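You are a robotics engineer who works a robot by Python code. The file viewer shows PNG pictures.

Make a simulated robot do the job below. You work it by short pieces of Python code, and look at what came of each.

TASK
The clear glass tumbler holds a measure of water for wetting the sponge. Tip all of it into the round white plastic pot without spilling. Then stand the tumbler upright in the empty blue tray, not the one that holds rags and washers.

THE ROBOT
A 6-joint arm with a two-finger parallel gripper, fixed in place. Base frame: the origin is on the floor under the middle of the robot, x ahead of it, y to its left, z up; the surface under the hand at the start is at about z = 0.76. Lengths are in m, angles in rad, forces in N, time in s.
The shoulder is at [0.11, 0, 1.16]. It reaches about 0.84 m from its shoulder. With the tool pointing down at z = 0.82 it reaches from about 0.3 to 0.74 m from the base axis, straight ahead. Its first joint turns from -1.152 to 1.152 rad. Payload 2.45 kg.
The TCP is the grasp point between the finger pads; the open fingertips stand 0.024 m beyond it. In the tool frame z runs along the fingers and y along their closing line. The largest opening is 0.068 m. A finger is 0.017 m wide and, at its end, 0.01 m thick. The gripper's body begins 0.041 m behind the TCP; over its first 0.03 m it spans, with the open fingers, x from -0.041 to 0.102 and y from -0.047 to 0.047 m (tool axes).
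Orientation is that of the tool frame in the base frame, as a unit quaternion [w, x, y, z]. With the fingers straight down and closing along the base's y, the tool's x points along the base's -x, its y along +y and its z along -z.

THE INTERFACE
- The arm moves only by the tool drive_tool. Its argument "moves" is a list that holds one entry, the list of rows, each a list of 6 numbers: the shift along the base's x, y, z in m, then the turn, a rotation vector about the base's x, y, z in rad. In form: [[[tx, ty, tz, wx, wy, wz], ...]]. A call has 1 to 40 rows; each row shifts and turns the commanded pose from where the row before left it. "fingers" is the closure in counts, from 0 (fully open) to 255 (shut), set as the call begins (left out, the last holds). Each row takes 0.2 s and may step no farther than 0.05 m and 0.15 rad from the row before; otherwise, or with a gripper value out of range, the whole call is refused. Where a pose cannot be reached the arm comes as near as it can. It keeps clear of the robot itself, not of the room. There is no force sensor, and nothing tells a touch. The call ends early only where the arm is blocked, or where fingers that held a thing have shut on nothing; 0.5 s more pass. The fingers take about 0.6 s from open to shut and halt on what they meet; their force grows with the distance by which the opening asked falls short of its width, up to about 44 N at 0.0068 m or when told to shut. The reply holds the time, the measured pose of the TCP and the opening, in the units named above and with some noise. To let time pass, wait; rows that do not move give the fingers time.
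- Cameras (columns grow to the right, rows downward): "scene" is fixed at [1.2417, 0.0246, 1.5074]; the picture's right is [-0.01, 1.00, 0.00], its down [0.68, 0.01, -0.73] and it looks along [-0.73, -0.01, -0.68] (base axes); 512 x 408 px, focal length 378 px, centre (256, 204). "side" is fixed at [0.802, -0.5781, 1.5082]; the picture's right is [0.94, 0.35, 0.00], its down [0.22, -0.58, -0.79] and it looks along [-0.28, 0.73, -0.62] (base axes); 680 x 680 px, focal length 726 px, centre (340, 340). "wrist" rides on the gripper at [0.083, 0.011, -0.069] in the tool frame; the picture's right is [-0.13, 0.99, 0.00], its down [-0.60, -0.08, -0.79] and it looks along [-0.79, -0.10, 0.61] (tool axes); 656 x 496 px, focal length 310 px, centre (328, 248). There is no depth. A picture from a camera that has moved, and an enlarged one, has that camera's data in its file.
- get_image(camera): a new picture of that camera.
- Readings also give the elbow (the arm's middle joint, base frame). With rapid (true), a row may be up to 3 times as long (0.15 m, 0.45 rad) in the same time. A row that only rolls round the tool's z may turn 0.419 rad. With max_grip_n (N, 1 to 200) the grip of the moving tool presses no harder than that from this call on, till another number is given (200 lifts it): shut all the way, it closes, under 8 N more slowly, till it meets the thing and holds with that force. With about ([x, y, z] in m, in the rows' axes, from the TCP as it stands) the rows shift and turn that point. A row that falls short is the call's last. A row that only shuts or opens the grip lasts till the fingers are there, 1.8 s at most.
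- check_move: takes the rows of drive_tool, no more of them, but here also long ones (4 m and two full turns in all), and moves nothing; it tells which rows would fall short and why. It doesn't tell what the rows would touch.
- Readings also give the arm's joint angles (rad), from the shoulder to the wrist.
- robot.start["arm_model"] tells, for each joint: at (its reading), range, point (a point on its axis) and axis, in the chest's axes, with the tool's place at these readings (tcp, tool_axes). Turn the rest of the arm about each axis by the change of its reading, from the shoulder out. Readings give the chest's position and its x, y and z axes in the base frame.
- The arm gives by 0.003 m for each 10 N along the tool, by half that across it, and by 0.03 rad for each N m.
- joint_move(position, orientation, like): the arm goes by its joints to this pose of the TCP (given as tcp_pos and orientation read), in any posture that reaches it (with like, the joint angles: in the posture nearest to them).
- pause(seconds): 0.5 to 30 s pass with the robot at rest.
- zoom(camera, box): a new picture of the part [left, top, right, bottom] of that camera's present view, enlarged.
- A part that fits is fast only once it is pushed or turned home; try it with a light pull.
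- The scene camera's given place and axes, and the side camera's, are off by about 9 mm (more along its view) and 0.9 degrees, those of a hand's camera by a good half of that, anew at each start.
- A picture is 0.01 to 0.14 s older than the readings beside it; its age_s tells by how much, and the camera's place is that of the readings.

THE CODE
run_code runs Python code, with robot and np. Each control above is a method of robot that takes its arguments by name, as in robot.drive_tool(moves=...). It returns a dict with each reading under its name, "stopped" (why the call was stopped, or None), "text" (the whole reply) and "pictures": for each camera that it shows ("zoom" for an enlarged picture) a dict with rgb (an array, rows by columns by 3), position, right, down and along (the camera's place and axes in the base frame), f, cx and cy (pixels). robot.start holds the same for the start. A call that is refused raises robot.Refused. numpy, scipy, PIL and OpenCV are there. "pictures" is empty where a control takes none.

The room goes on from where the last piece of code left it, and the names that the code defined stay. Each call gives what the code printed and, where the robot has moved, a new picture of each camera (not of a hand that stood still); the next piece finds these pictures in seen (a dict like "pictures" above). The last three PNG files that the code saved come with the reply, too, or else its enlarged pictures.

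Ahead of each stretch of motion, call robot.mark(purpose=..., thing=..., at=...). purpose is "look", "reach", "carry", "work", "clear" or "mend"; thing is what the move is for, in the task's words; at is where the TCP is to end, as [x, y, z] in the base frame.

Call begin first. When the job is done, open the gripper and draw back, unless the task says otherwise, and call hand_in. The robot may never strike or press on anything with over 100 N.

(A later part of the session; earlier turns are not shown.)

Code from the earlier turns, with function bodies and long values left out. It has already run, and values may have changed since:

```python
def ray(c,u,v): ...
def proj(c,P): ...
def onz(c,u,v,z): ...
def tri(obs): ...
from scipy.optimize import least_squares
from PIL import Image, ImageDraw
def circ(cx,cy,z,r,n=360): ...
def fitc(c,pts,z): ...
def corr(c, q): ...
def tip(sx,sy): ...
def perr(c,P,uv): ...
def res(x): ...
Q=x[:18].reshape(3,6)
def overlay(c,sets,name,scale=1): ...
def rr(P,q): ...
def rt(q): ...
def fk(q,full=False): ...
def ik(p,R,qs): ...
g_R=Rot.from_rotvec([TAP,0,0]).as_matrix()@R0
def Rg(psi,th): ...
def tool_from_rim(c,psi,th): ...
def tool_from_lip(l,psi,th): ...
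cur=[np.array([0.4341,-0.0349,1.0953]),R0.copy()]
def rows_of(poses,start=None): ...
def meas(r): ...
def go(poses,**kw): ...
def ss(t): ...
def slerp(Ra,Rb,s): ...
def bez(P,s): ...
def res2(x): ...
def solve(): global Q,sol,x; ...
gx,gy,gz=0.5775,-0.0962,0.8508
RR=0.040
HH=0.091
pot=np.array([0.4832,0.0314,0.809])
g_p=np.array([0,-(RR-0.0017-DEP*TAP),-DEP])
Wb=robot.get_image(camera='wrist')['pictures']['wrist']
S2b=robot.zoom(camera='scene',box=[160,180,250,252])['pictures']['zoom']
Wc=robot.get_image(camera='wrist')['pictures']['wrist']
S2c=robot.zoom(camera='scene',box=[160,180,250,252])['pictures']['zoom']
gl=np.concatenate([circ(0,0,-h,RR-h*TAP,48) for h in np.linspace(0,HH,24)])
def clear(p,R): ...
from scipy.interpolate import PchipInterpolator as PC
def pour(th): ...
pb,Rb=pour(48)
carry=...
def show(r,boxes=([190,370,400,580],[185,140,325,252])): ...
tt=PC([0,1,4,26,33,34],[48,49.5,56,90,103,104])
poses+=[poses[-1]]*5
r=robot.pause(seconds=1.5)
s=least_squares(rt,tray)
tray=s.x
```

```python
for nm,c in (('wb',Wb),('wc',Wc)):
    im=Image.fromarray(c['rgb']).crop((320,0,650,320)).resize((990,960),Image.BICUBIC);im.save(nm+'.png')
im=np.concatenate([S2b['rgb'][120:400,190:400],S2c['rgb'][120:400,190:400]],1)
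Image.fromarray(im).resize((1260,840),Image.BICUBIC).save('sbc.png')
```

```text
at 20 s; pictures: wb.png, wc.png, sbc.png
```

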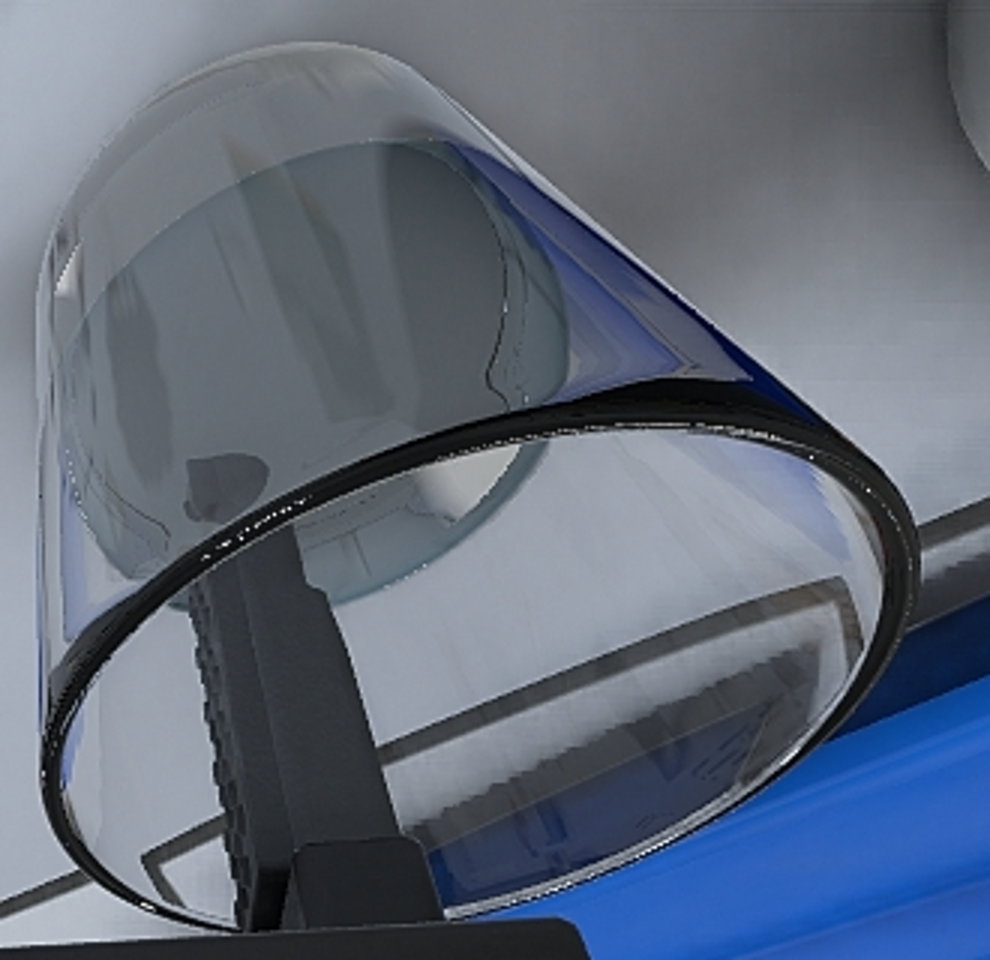

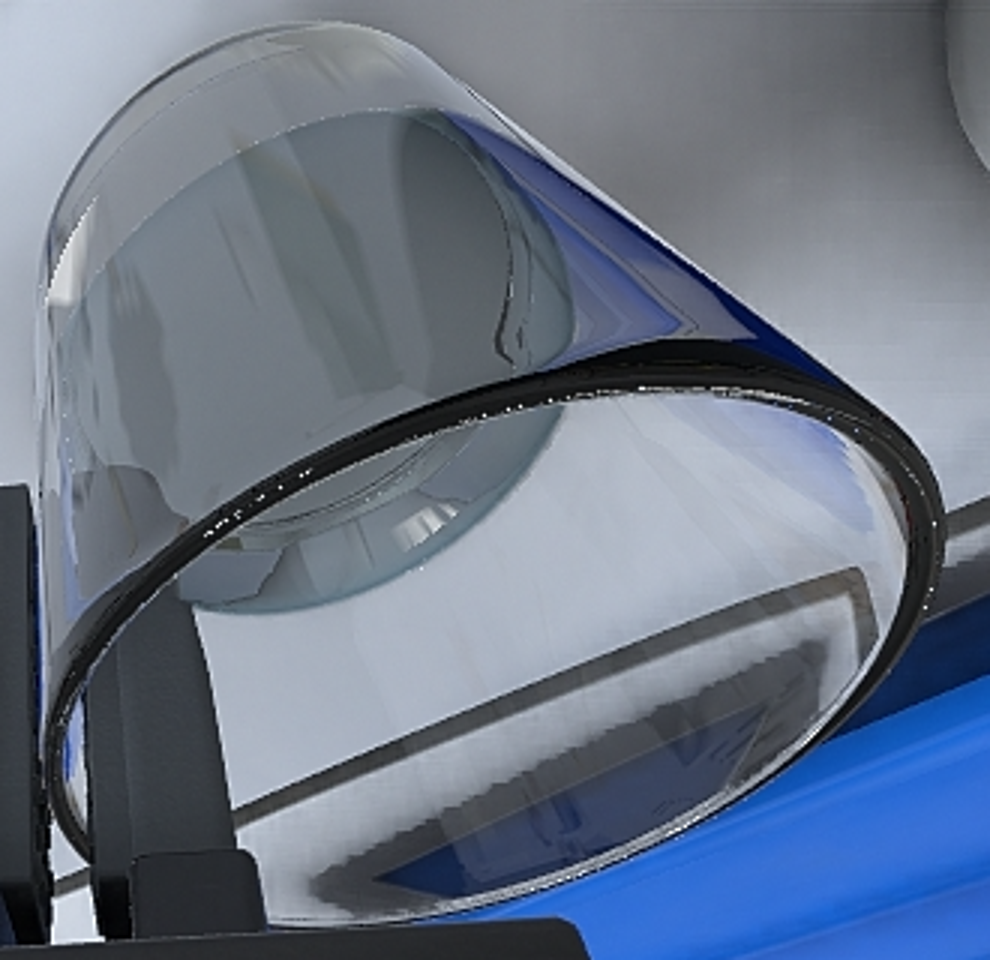

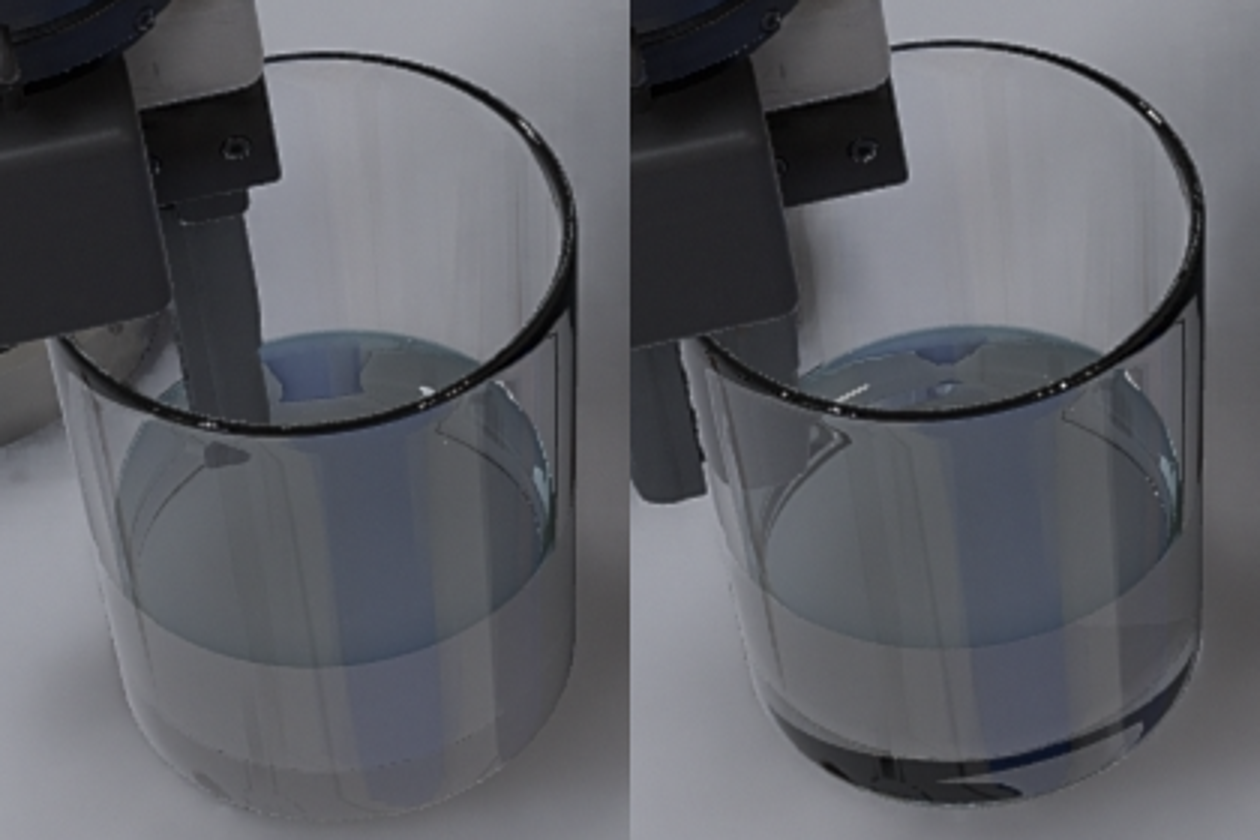

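```python
u=np.array([np.cos(tray[3]),np.sin(tray[3])]);tc=tray[:2]-0.043*u
pp,Rp=tool_from_rim([tc[0],tc[1],gz+0.003],5,0)
pa,Ra=cur[0].copy(),cur[1].copy()
pe=pp+[0,0,0.012]
N=24
ctrl=[pa,pa+[.01,-.075,.04],pa+[.07,-.06,.05],pe+[-.02,-.015,.11],pe+[0,0,.05],pe]
back=[(bez(ctrl,ss(i/N)),slerp(Ra,Rp,ss(i/(N*0.72)))) for i in range(1,N+1)]
q=np.array(r['joint angles'])
for p,R in back:
    Rt=R@g_R.T;c=p-Rt@g_p;Pg=gl@Rt.T+c;lip=c+Rt@[0,RR,0]
    q,e=ik(p,R,q)
    print(p.round(3),np.array(clear(p,R)),'tilt',round(np.degrees(np.arccos(min(1,Rt[2,2])))),'lip',np.hypot(*(lip-pot)[:2]).round(3),'tray',rr(Pg,tray).max().round(3),q.round(2))
rw=np.array(rows_of(back));print(np.linalg.norm(rw[:,:3],axis=1).max(),np.linalg.norm(rw[:,3:],axis=1).max())
print(robot.check_move(moves=[rows_of(back+[(pp,Rp)])])['text'])
```

```text
[0.488 0.013 0.914] [0.0399 0.0356 0.835  0.826 ] tilt 103 lip 0.023 tray 0.197 [-0.5   1.29  0.    1.74 -1.35  1.77  1.46]
[0.489 0.008 0.917] [0.0399 0.0434 0.838  0.839 ] tilt 100 lip 0.024 tray 0.2 [-0.49  1.25  0.    1.77 -1.35  1.72  1.46]
[0.491 0.001 0.921] [0.0405 0.0561 0.842  0.86  ] tilt 96 lip 0.025 tray 0.203 [-0.47  1.2   0.    1.81 -1.36  1.65  1.46]
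[ 0.494 -0.008  0.926] [0.0418 0.0729 0.848  0.878 ] tilt 90 lip 0.026 tray 0.206 [-0.45  1.13  0.    1.86 -1.36  1.55  1.44]
[ 0.5   -0.015  0.932] [0.0433 0.0925 0.85   0.889 ] tilt 83 lip 0.027 tray 0.206 [-0.42  1.05  0.    1.9  -1.36  1.43  1.41]
[ 0.508 -0.021  0.937] [0.044  0.1051 0.847  0.902 ] tilt 75 lip 0.028 tray 0.202 [-0.38  0.96  0.    1.93 -1.35  1.31  1.36]
[ 0.52  -0.024  0.942] [0.0427 0.115  0.845  0.916 ] tilt 67 lip 0.033 tray 0.193 [-0.34  0.89  0.    1.94 -1.31  1.17  1.27]
[ 0.535 -0.023  0.946] [0.0388 0.1239 0.844  0.929 ] tilt 58 lip 0.045 tray 0.177 [-0.29  0.83  0.    1.92 -1.24  1.04  1.16]
[ 0.554 -0.017  0.949] [0.0365 0.1337 0.844  0.942 ] tilt 49 lip 0.063 tray 0.155 [-0.25  0.79  0.    1.87 -1.12  0.93  1.01]
[ 0.575 -0.008  0.95 ] [0.0377 0.1441 0.844  0.953 ] tilt 40 lip 0.088 tray 0.128 [-0.21  0.78  0.    1.79 -0.94  0.84  0.82]
[0.598 0.005 0.949] [0.0426 0.1542 0.846  0.962 ] tilt 31 lip 0.116 tray 0.097 [-0.18  0.8   0.    1.69 -0.73  0.79  0.62]
[0.621 0.02  0.946] [0.0518 0.1634 0.847  0.967 ] tilt 23 lip 0.145 tray 0.064 [-0.16  0.84  0.    1.57 -0.52  0.78  0.42]
[0.644 0.036 0.941] [0.0652 0.1659 0.847  0.97  ] tilt 16 lip 0.173 tray 0.031 [-0.14  0.9   0.    1.44 -0.32  0.81  0.26]
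[0.664 0.051 0.934] [0.0812 0.1646 0.845  0.968 ] tilt 10 lip 0.199 tray 0.001 [-0.13  0.97  0.    1.32 -0.16  0.85  0.14]
[0.682 0.064 0.924] [0.0974 0.1599 0.841  0.963 ] tilt 5 lip 0.221 tray -0.024 [-0.12  1.05  0.    1.2  -0.05  0.89  0.06]
[0.696 0.075 0.914] [0.1114 0.153  0.835  0.954 ] tilt 2 lip 0.239 tray -0.042 [-0.12  1.12  0.    1.09  0.03  0.93  0.02]
[0.706 0.083 0.902] [0.1222 0.1453 0.825  0.941 ] tilt 0 lip 0.252 tray -0.054 [-0.12  1.18  0.    1.    0.06  0.96  0.  ]
[0.713 0.089 0.891] [0.1298 0.1375 0.814  0.929 ] tilt 0 lip 0.261 tray -0.061 [-0.13  1.24  0.    0.93  0.06  0.97  0.01]
[0.717 0.092 0.88 ] [0.1344 0.1298 0.803  0.919 ] tilt 0 lip 0.266 tray -0.062 [-0.14  1.28  0.    0.87  0.06  0.98  0.02]
[0.719 0.094 0.871] [0.1368 0.1226 0.794  0.909 ] tilt 0 lip 0.269 tray -0.063 [-0.14  1.32  0.    0.84  0.06  0.99  0.02]
[0.72  0.095 0.863] [0.1376 0.1165 0.786  0.901 ] tilt 0 lip 0.27 tray -0.064 [-0.14  1.34  0.    0.81  0.06  0.99  0.02]
[0.721 0.095 0.857] [0.1378 0.1118 0.78   0.895 ] tilt 0 lip 0.271 tray -0.064 [-0.14  1.36  0.    0.8   0.06  0.98  0.02]
[0.721 0.095 0.853] [0.1377 0.1088 0.776  0.892 ] tilt 0 lip 0.271 tray -0.064 [-0.14  1.37  0.    0.79  0.06  0.98  0.02]
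[0.721 0.095 0.852] [0.1376 0.1078 0.775  0.89  ] tilt 0 lip 0.271 tray -0.064 [-0.14  1.37  0.    0.79  0.06  0.98  0.02]
0.028005974572382804 0.15786202529832227
every row is in reach
at 20 s; pictures: scene, wrist, side
```

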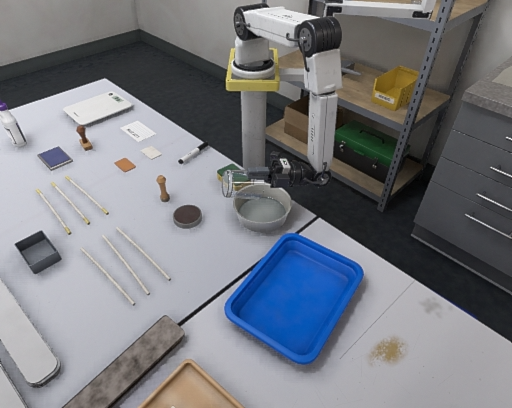

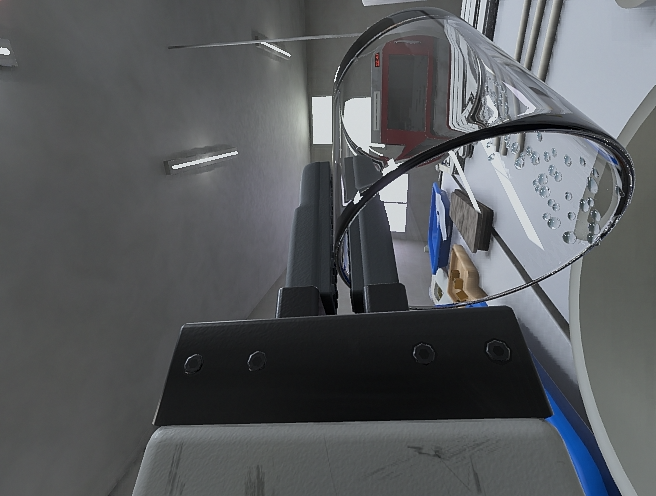

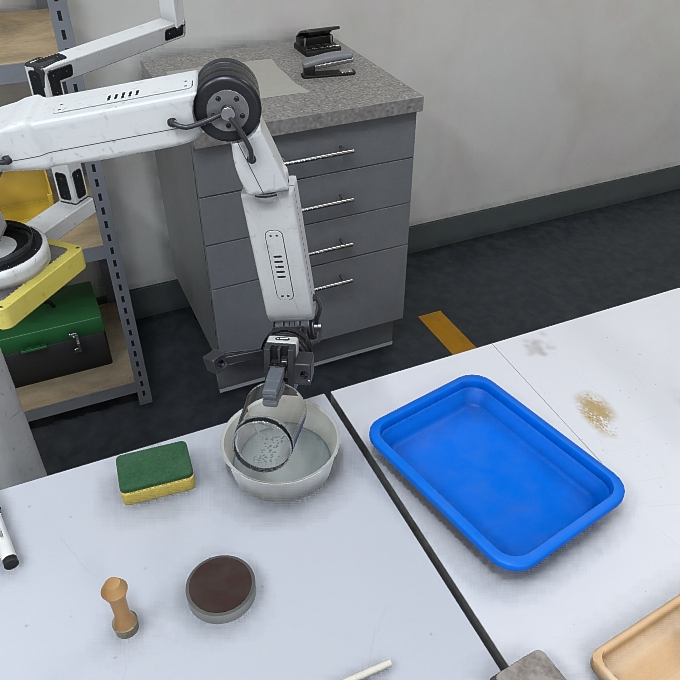

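```python
N=28
ctrl=[pa,pa+[.01,-.07,.035],pa+[.07,-.055,.045],pp+[-.02,-.015,.115],pp+[0,0,.05],pp]
back=[(bez(ctrl,ss(i/N)),slerp(Ra,Rp,ss(i/(N*0.72)))) for i in range(1,N+1)]
print(min(clear(p,R)[0] for p,R in back))
robot.mark(purpose='carry',thing='tumbler to the empty blue tray',at=pp.tolist())
r=go(back)
a=robot.zoom(camera='side',box=[390,360,560,530])['pictures']['zoom'];b=robot.zoom(camera='scene',box=[255,225,365,313])['pictures']['zoom']
Wd=robot.get_image(camera='wrist')['pictures']['wrist']
```

```text
0.0313
t 25.4 stopped None tcp [0.7214 0.0952 0.8403] err [ 0.0006 -0.0002  0.0005] [-0.0039 -0.0004  0.0028] w 0.0038 [-0.141, 1.403, 0.0, 0.759, 0.058, 0.977, 0.017]
at 25 s; pictures: scene, wrist, side, 055_zoom.png, 056_zoom.png
```

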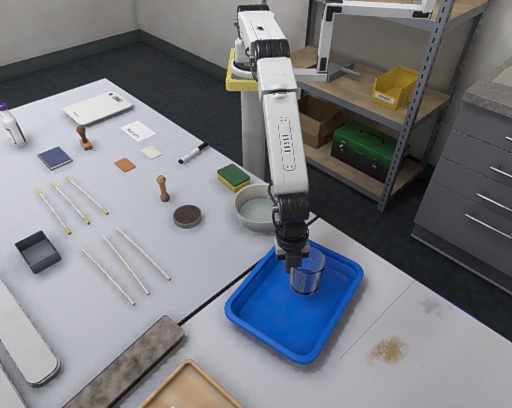

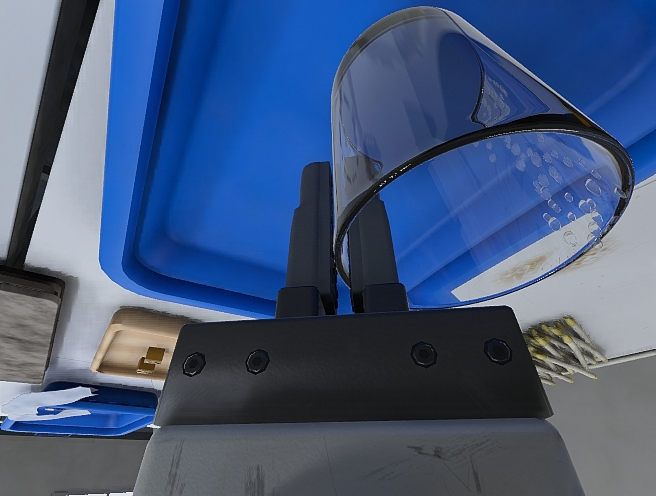

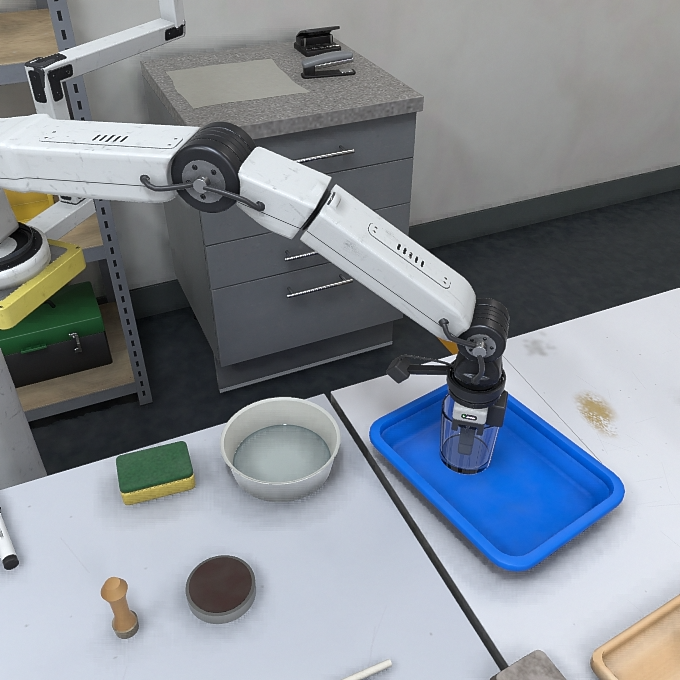

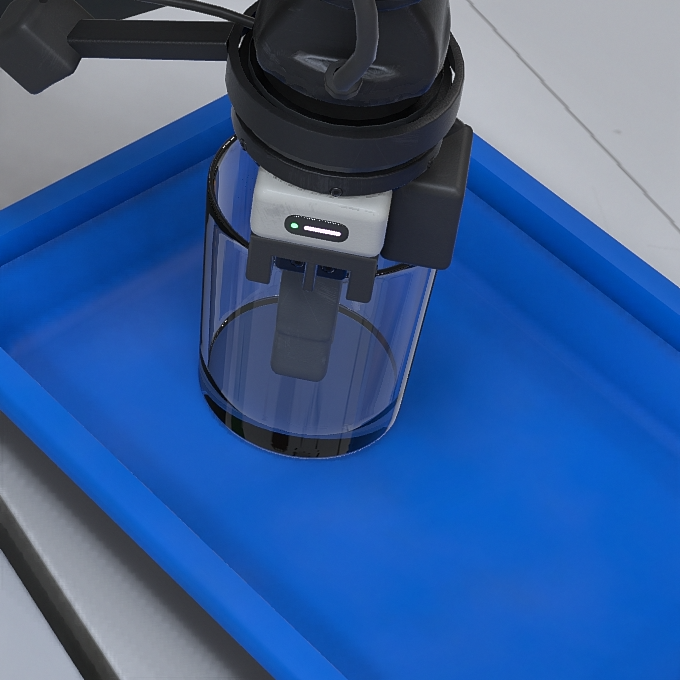

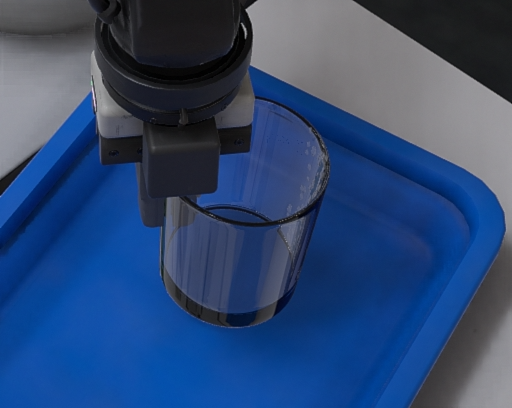

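```python
p2=pp-[0,0,0.0025]
robot.mark(purpose='carry',thing='tumbler to the empty blue tray',at=p2.tolist())
r=go([(pp-[0,0,0.0015],Rp),(p2,Rp)])
a=robot.zoom(camera='side',box=[390,360,560,530])['pictures']['zoom'];b=robot.zoom(camera='scene',box=[255,225,365,313])['pictures']['zoom']
We=robot.get_image(camera='wrist')['pictures']['wrist']
Image.fromarray(np.clip(128+2*(We['rgb'].astype(int)-Wd['rgb']),0,255).astype('uint8')).save('d.png')
Image.fromarray(a['rgb']).save('a.png');Image.fromarray(b['rgb']).save('b.png')
```

```text
t 25.8 stopped None tcp [0.7217 0.095  0.8399] err [ 0.0009 -0.0004  0.0026] [0.002  0.0018 0.0048] w 0.0038 [-0.14, 1.407, 0.0, 0.752, 0.063, 0.983, 0.012]
at 26 s; pictures: scene, wrist, side, d.png, a.png, b.png
```

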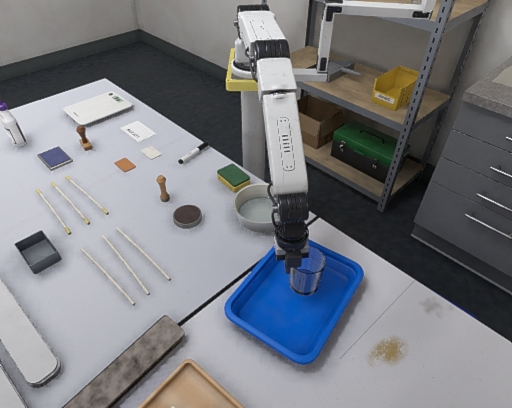

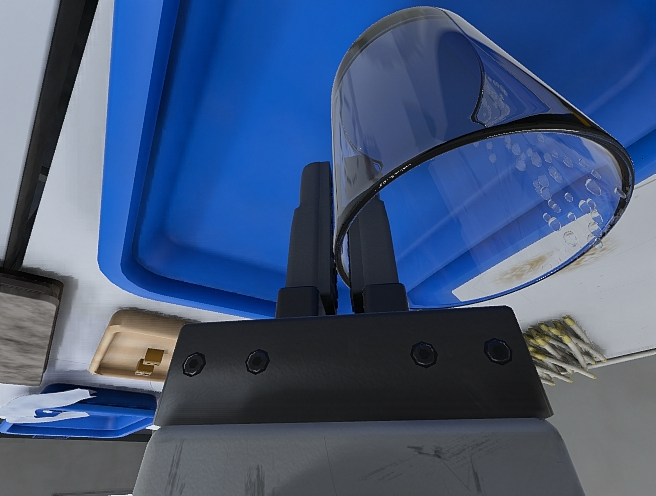

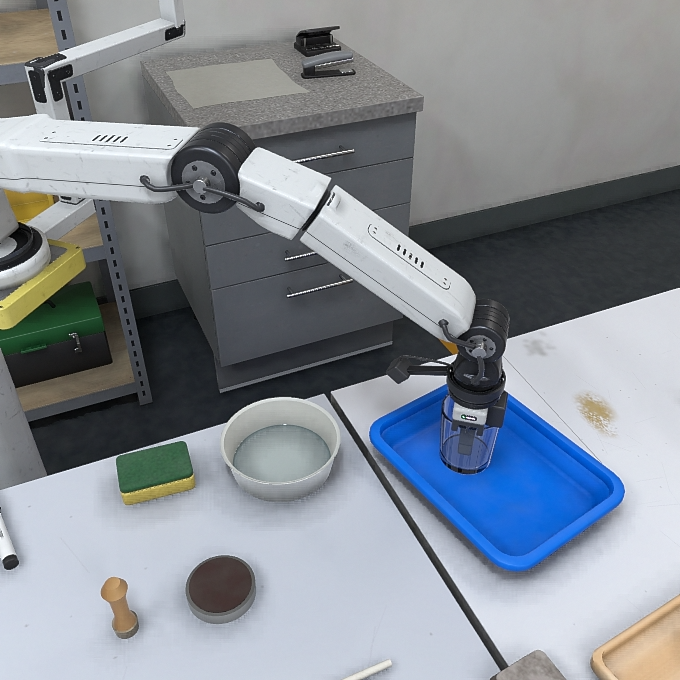

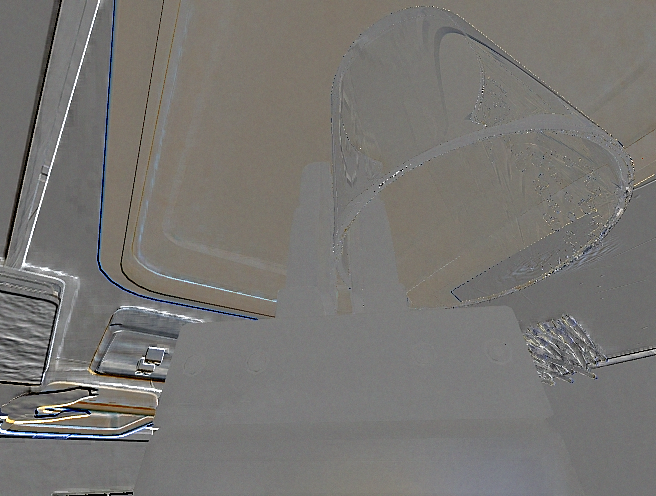

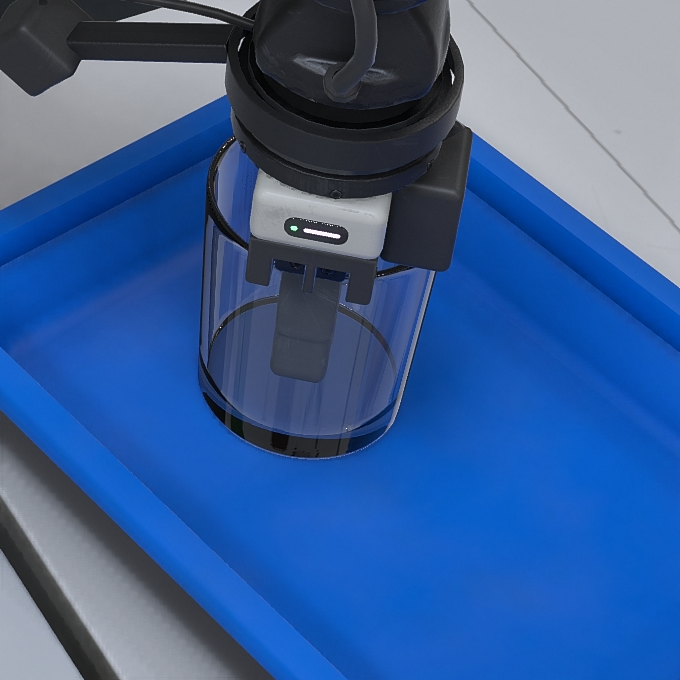

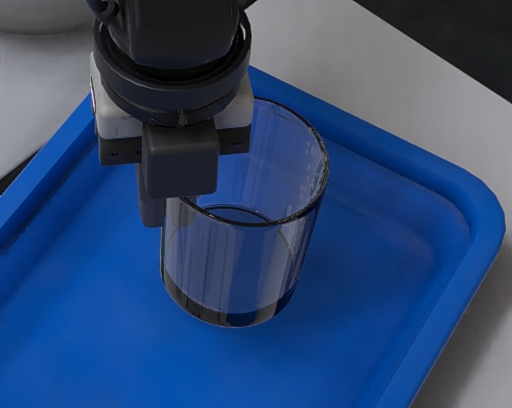

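```python
pf=np.array([0.66,0.075,0.98])
robot.mark(purpose='clear',thing='clear glass tumbler',at=pf.tolist())
r=go([(p2,Rp)],fingers=0)
if r['width']>0.05:
    N=9
    r=go([(bez([p2,p2+[0,0,.06],p2+[0,0,.11],pf],ss(i/N)),Rp) for i in range(1,N+1)])
a=robot.zoom(camera='side',box=[390,360,560,530])['pictures']['zoom'];b=robot.zoom(camera='scene',box=[180,160,380,320])['pictures']['zoom']
c=robot.zoom(camera='side',box=[80,340,420,680])['pictures']['zoom']
```

```text
t 26.6 stopped None tcp [0.7225 0.0949 0.8368] err [ 0.0017 -0.0005 -0.0005] [-0.002   0.0017  0.0008] w 0.0677 [-0.14, 1.417, 0.0, 0.744, 0.059, 0.983, 0.019]
t 28.9 stopped None tcp [0.6605 0.0739 0.9805] err [ 0.0005 -0.0011  0.0005] [-0.0019 -0.0003  0.0028] w 0.0677 [-0.119, 0.883, 0.0, 1.328, 0.061, 0.93, -0.007]
at 29 s; pictures: scene, wrist, side, 066_zoom.png, 067_zoom.png, 068_zoom.png
```

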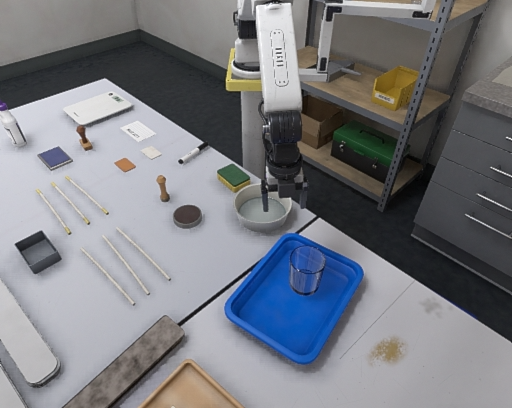

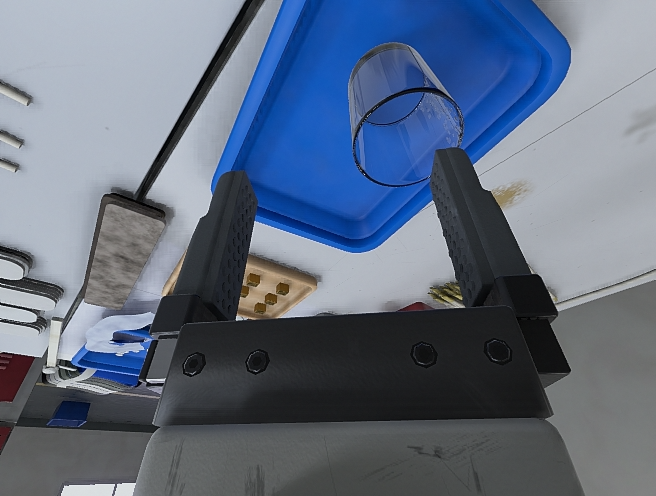

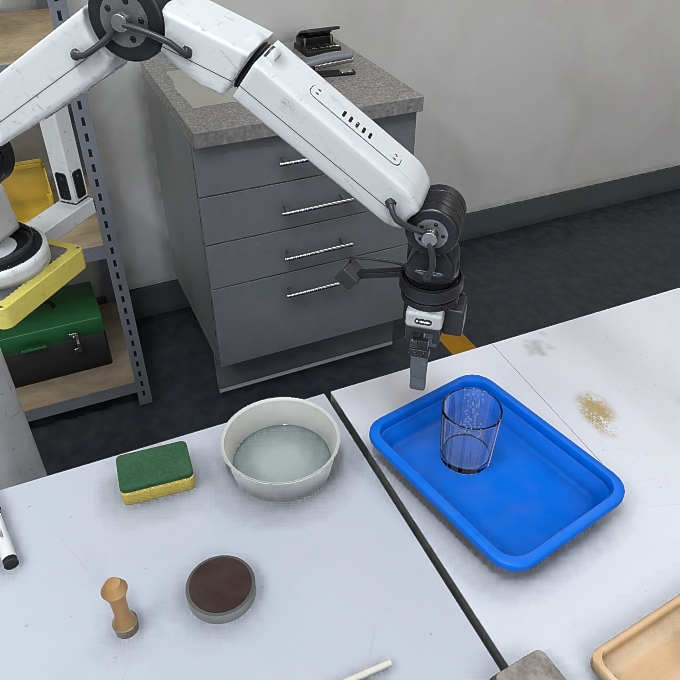

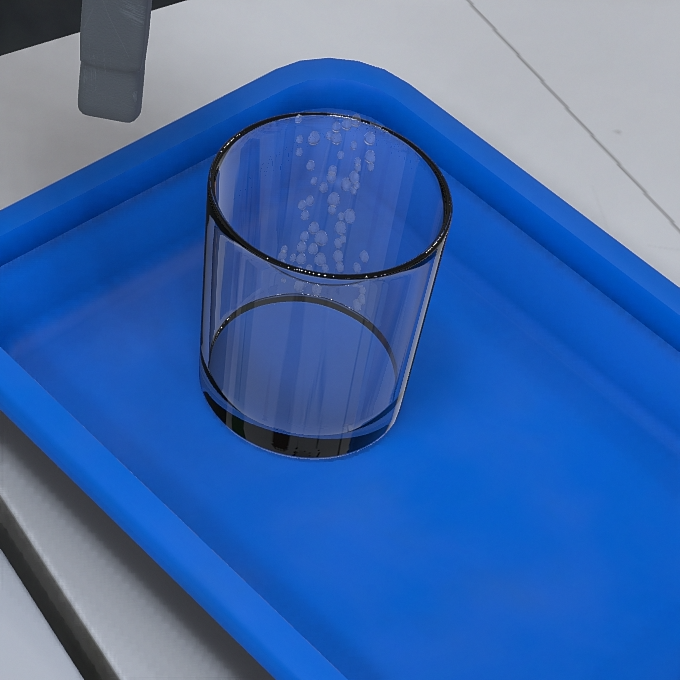

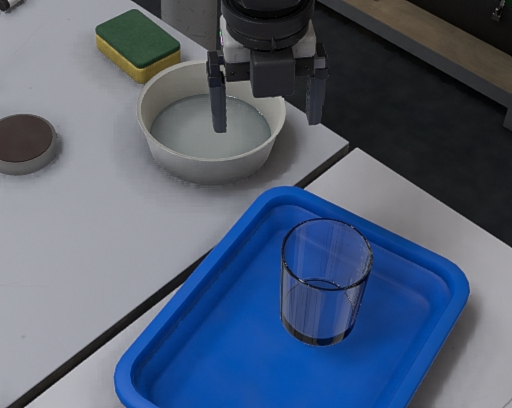

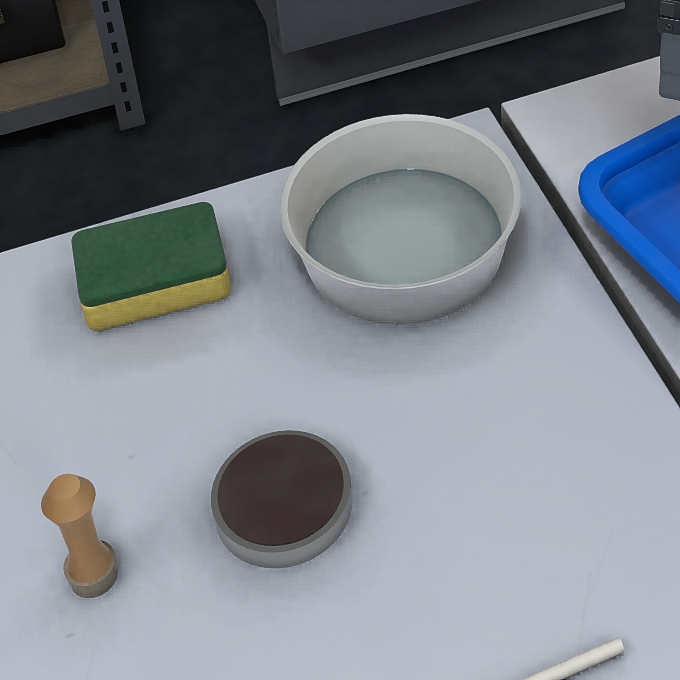

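Request:
hand_in()

```text
Handed in.
```

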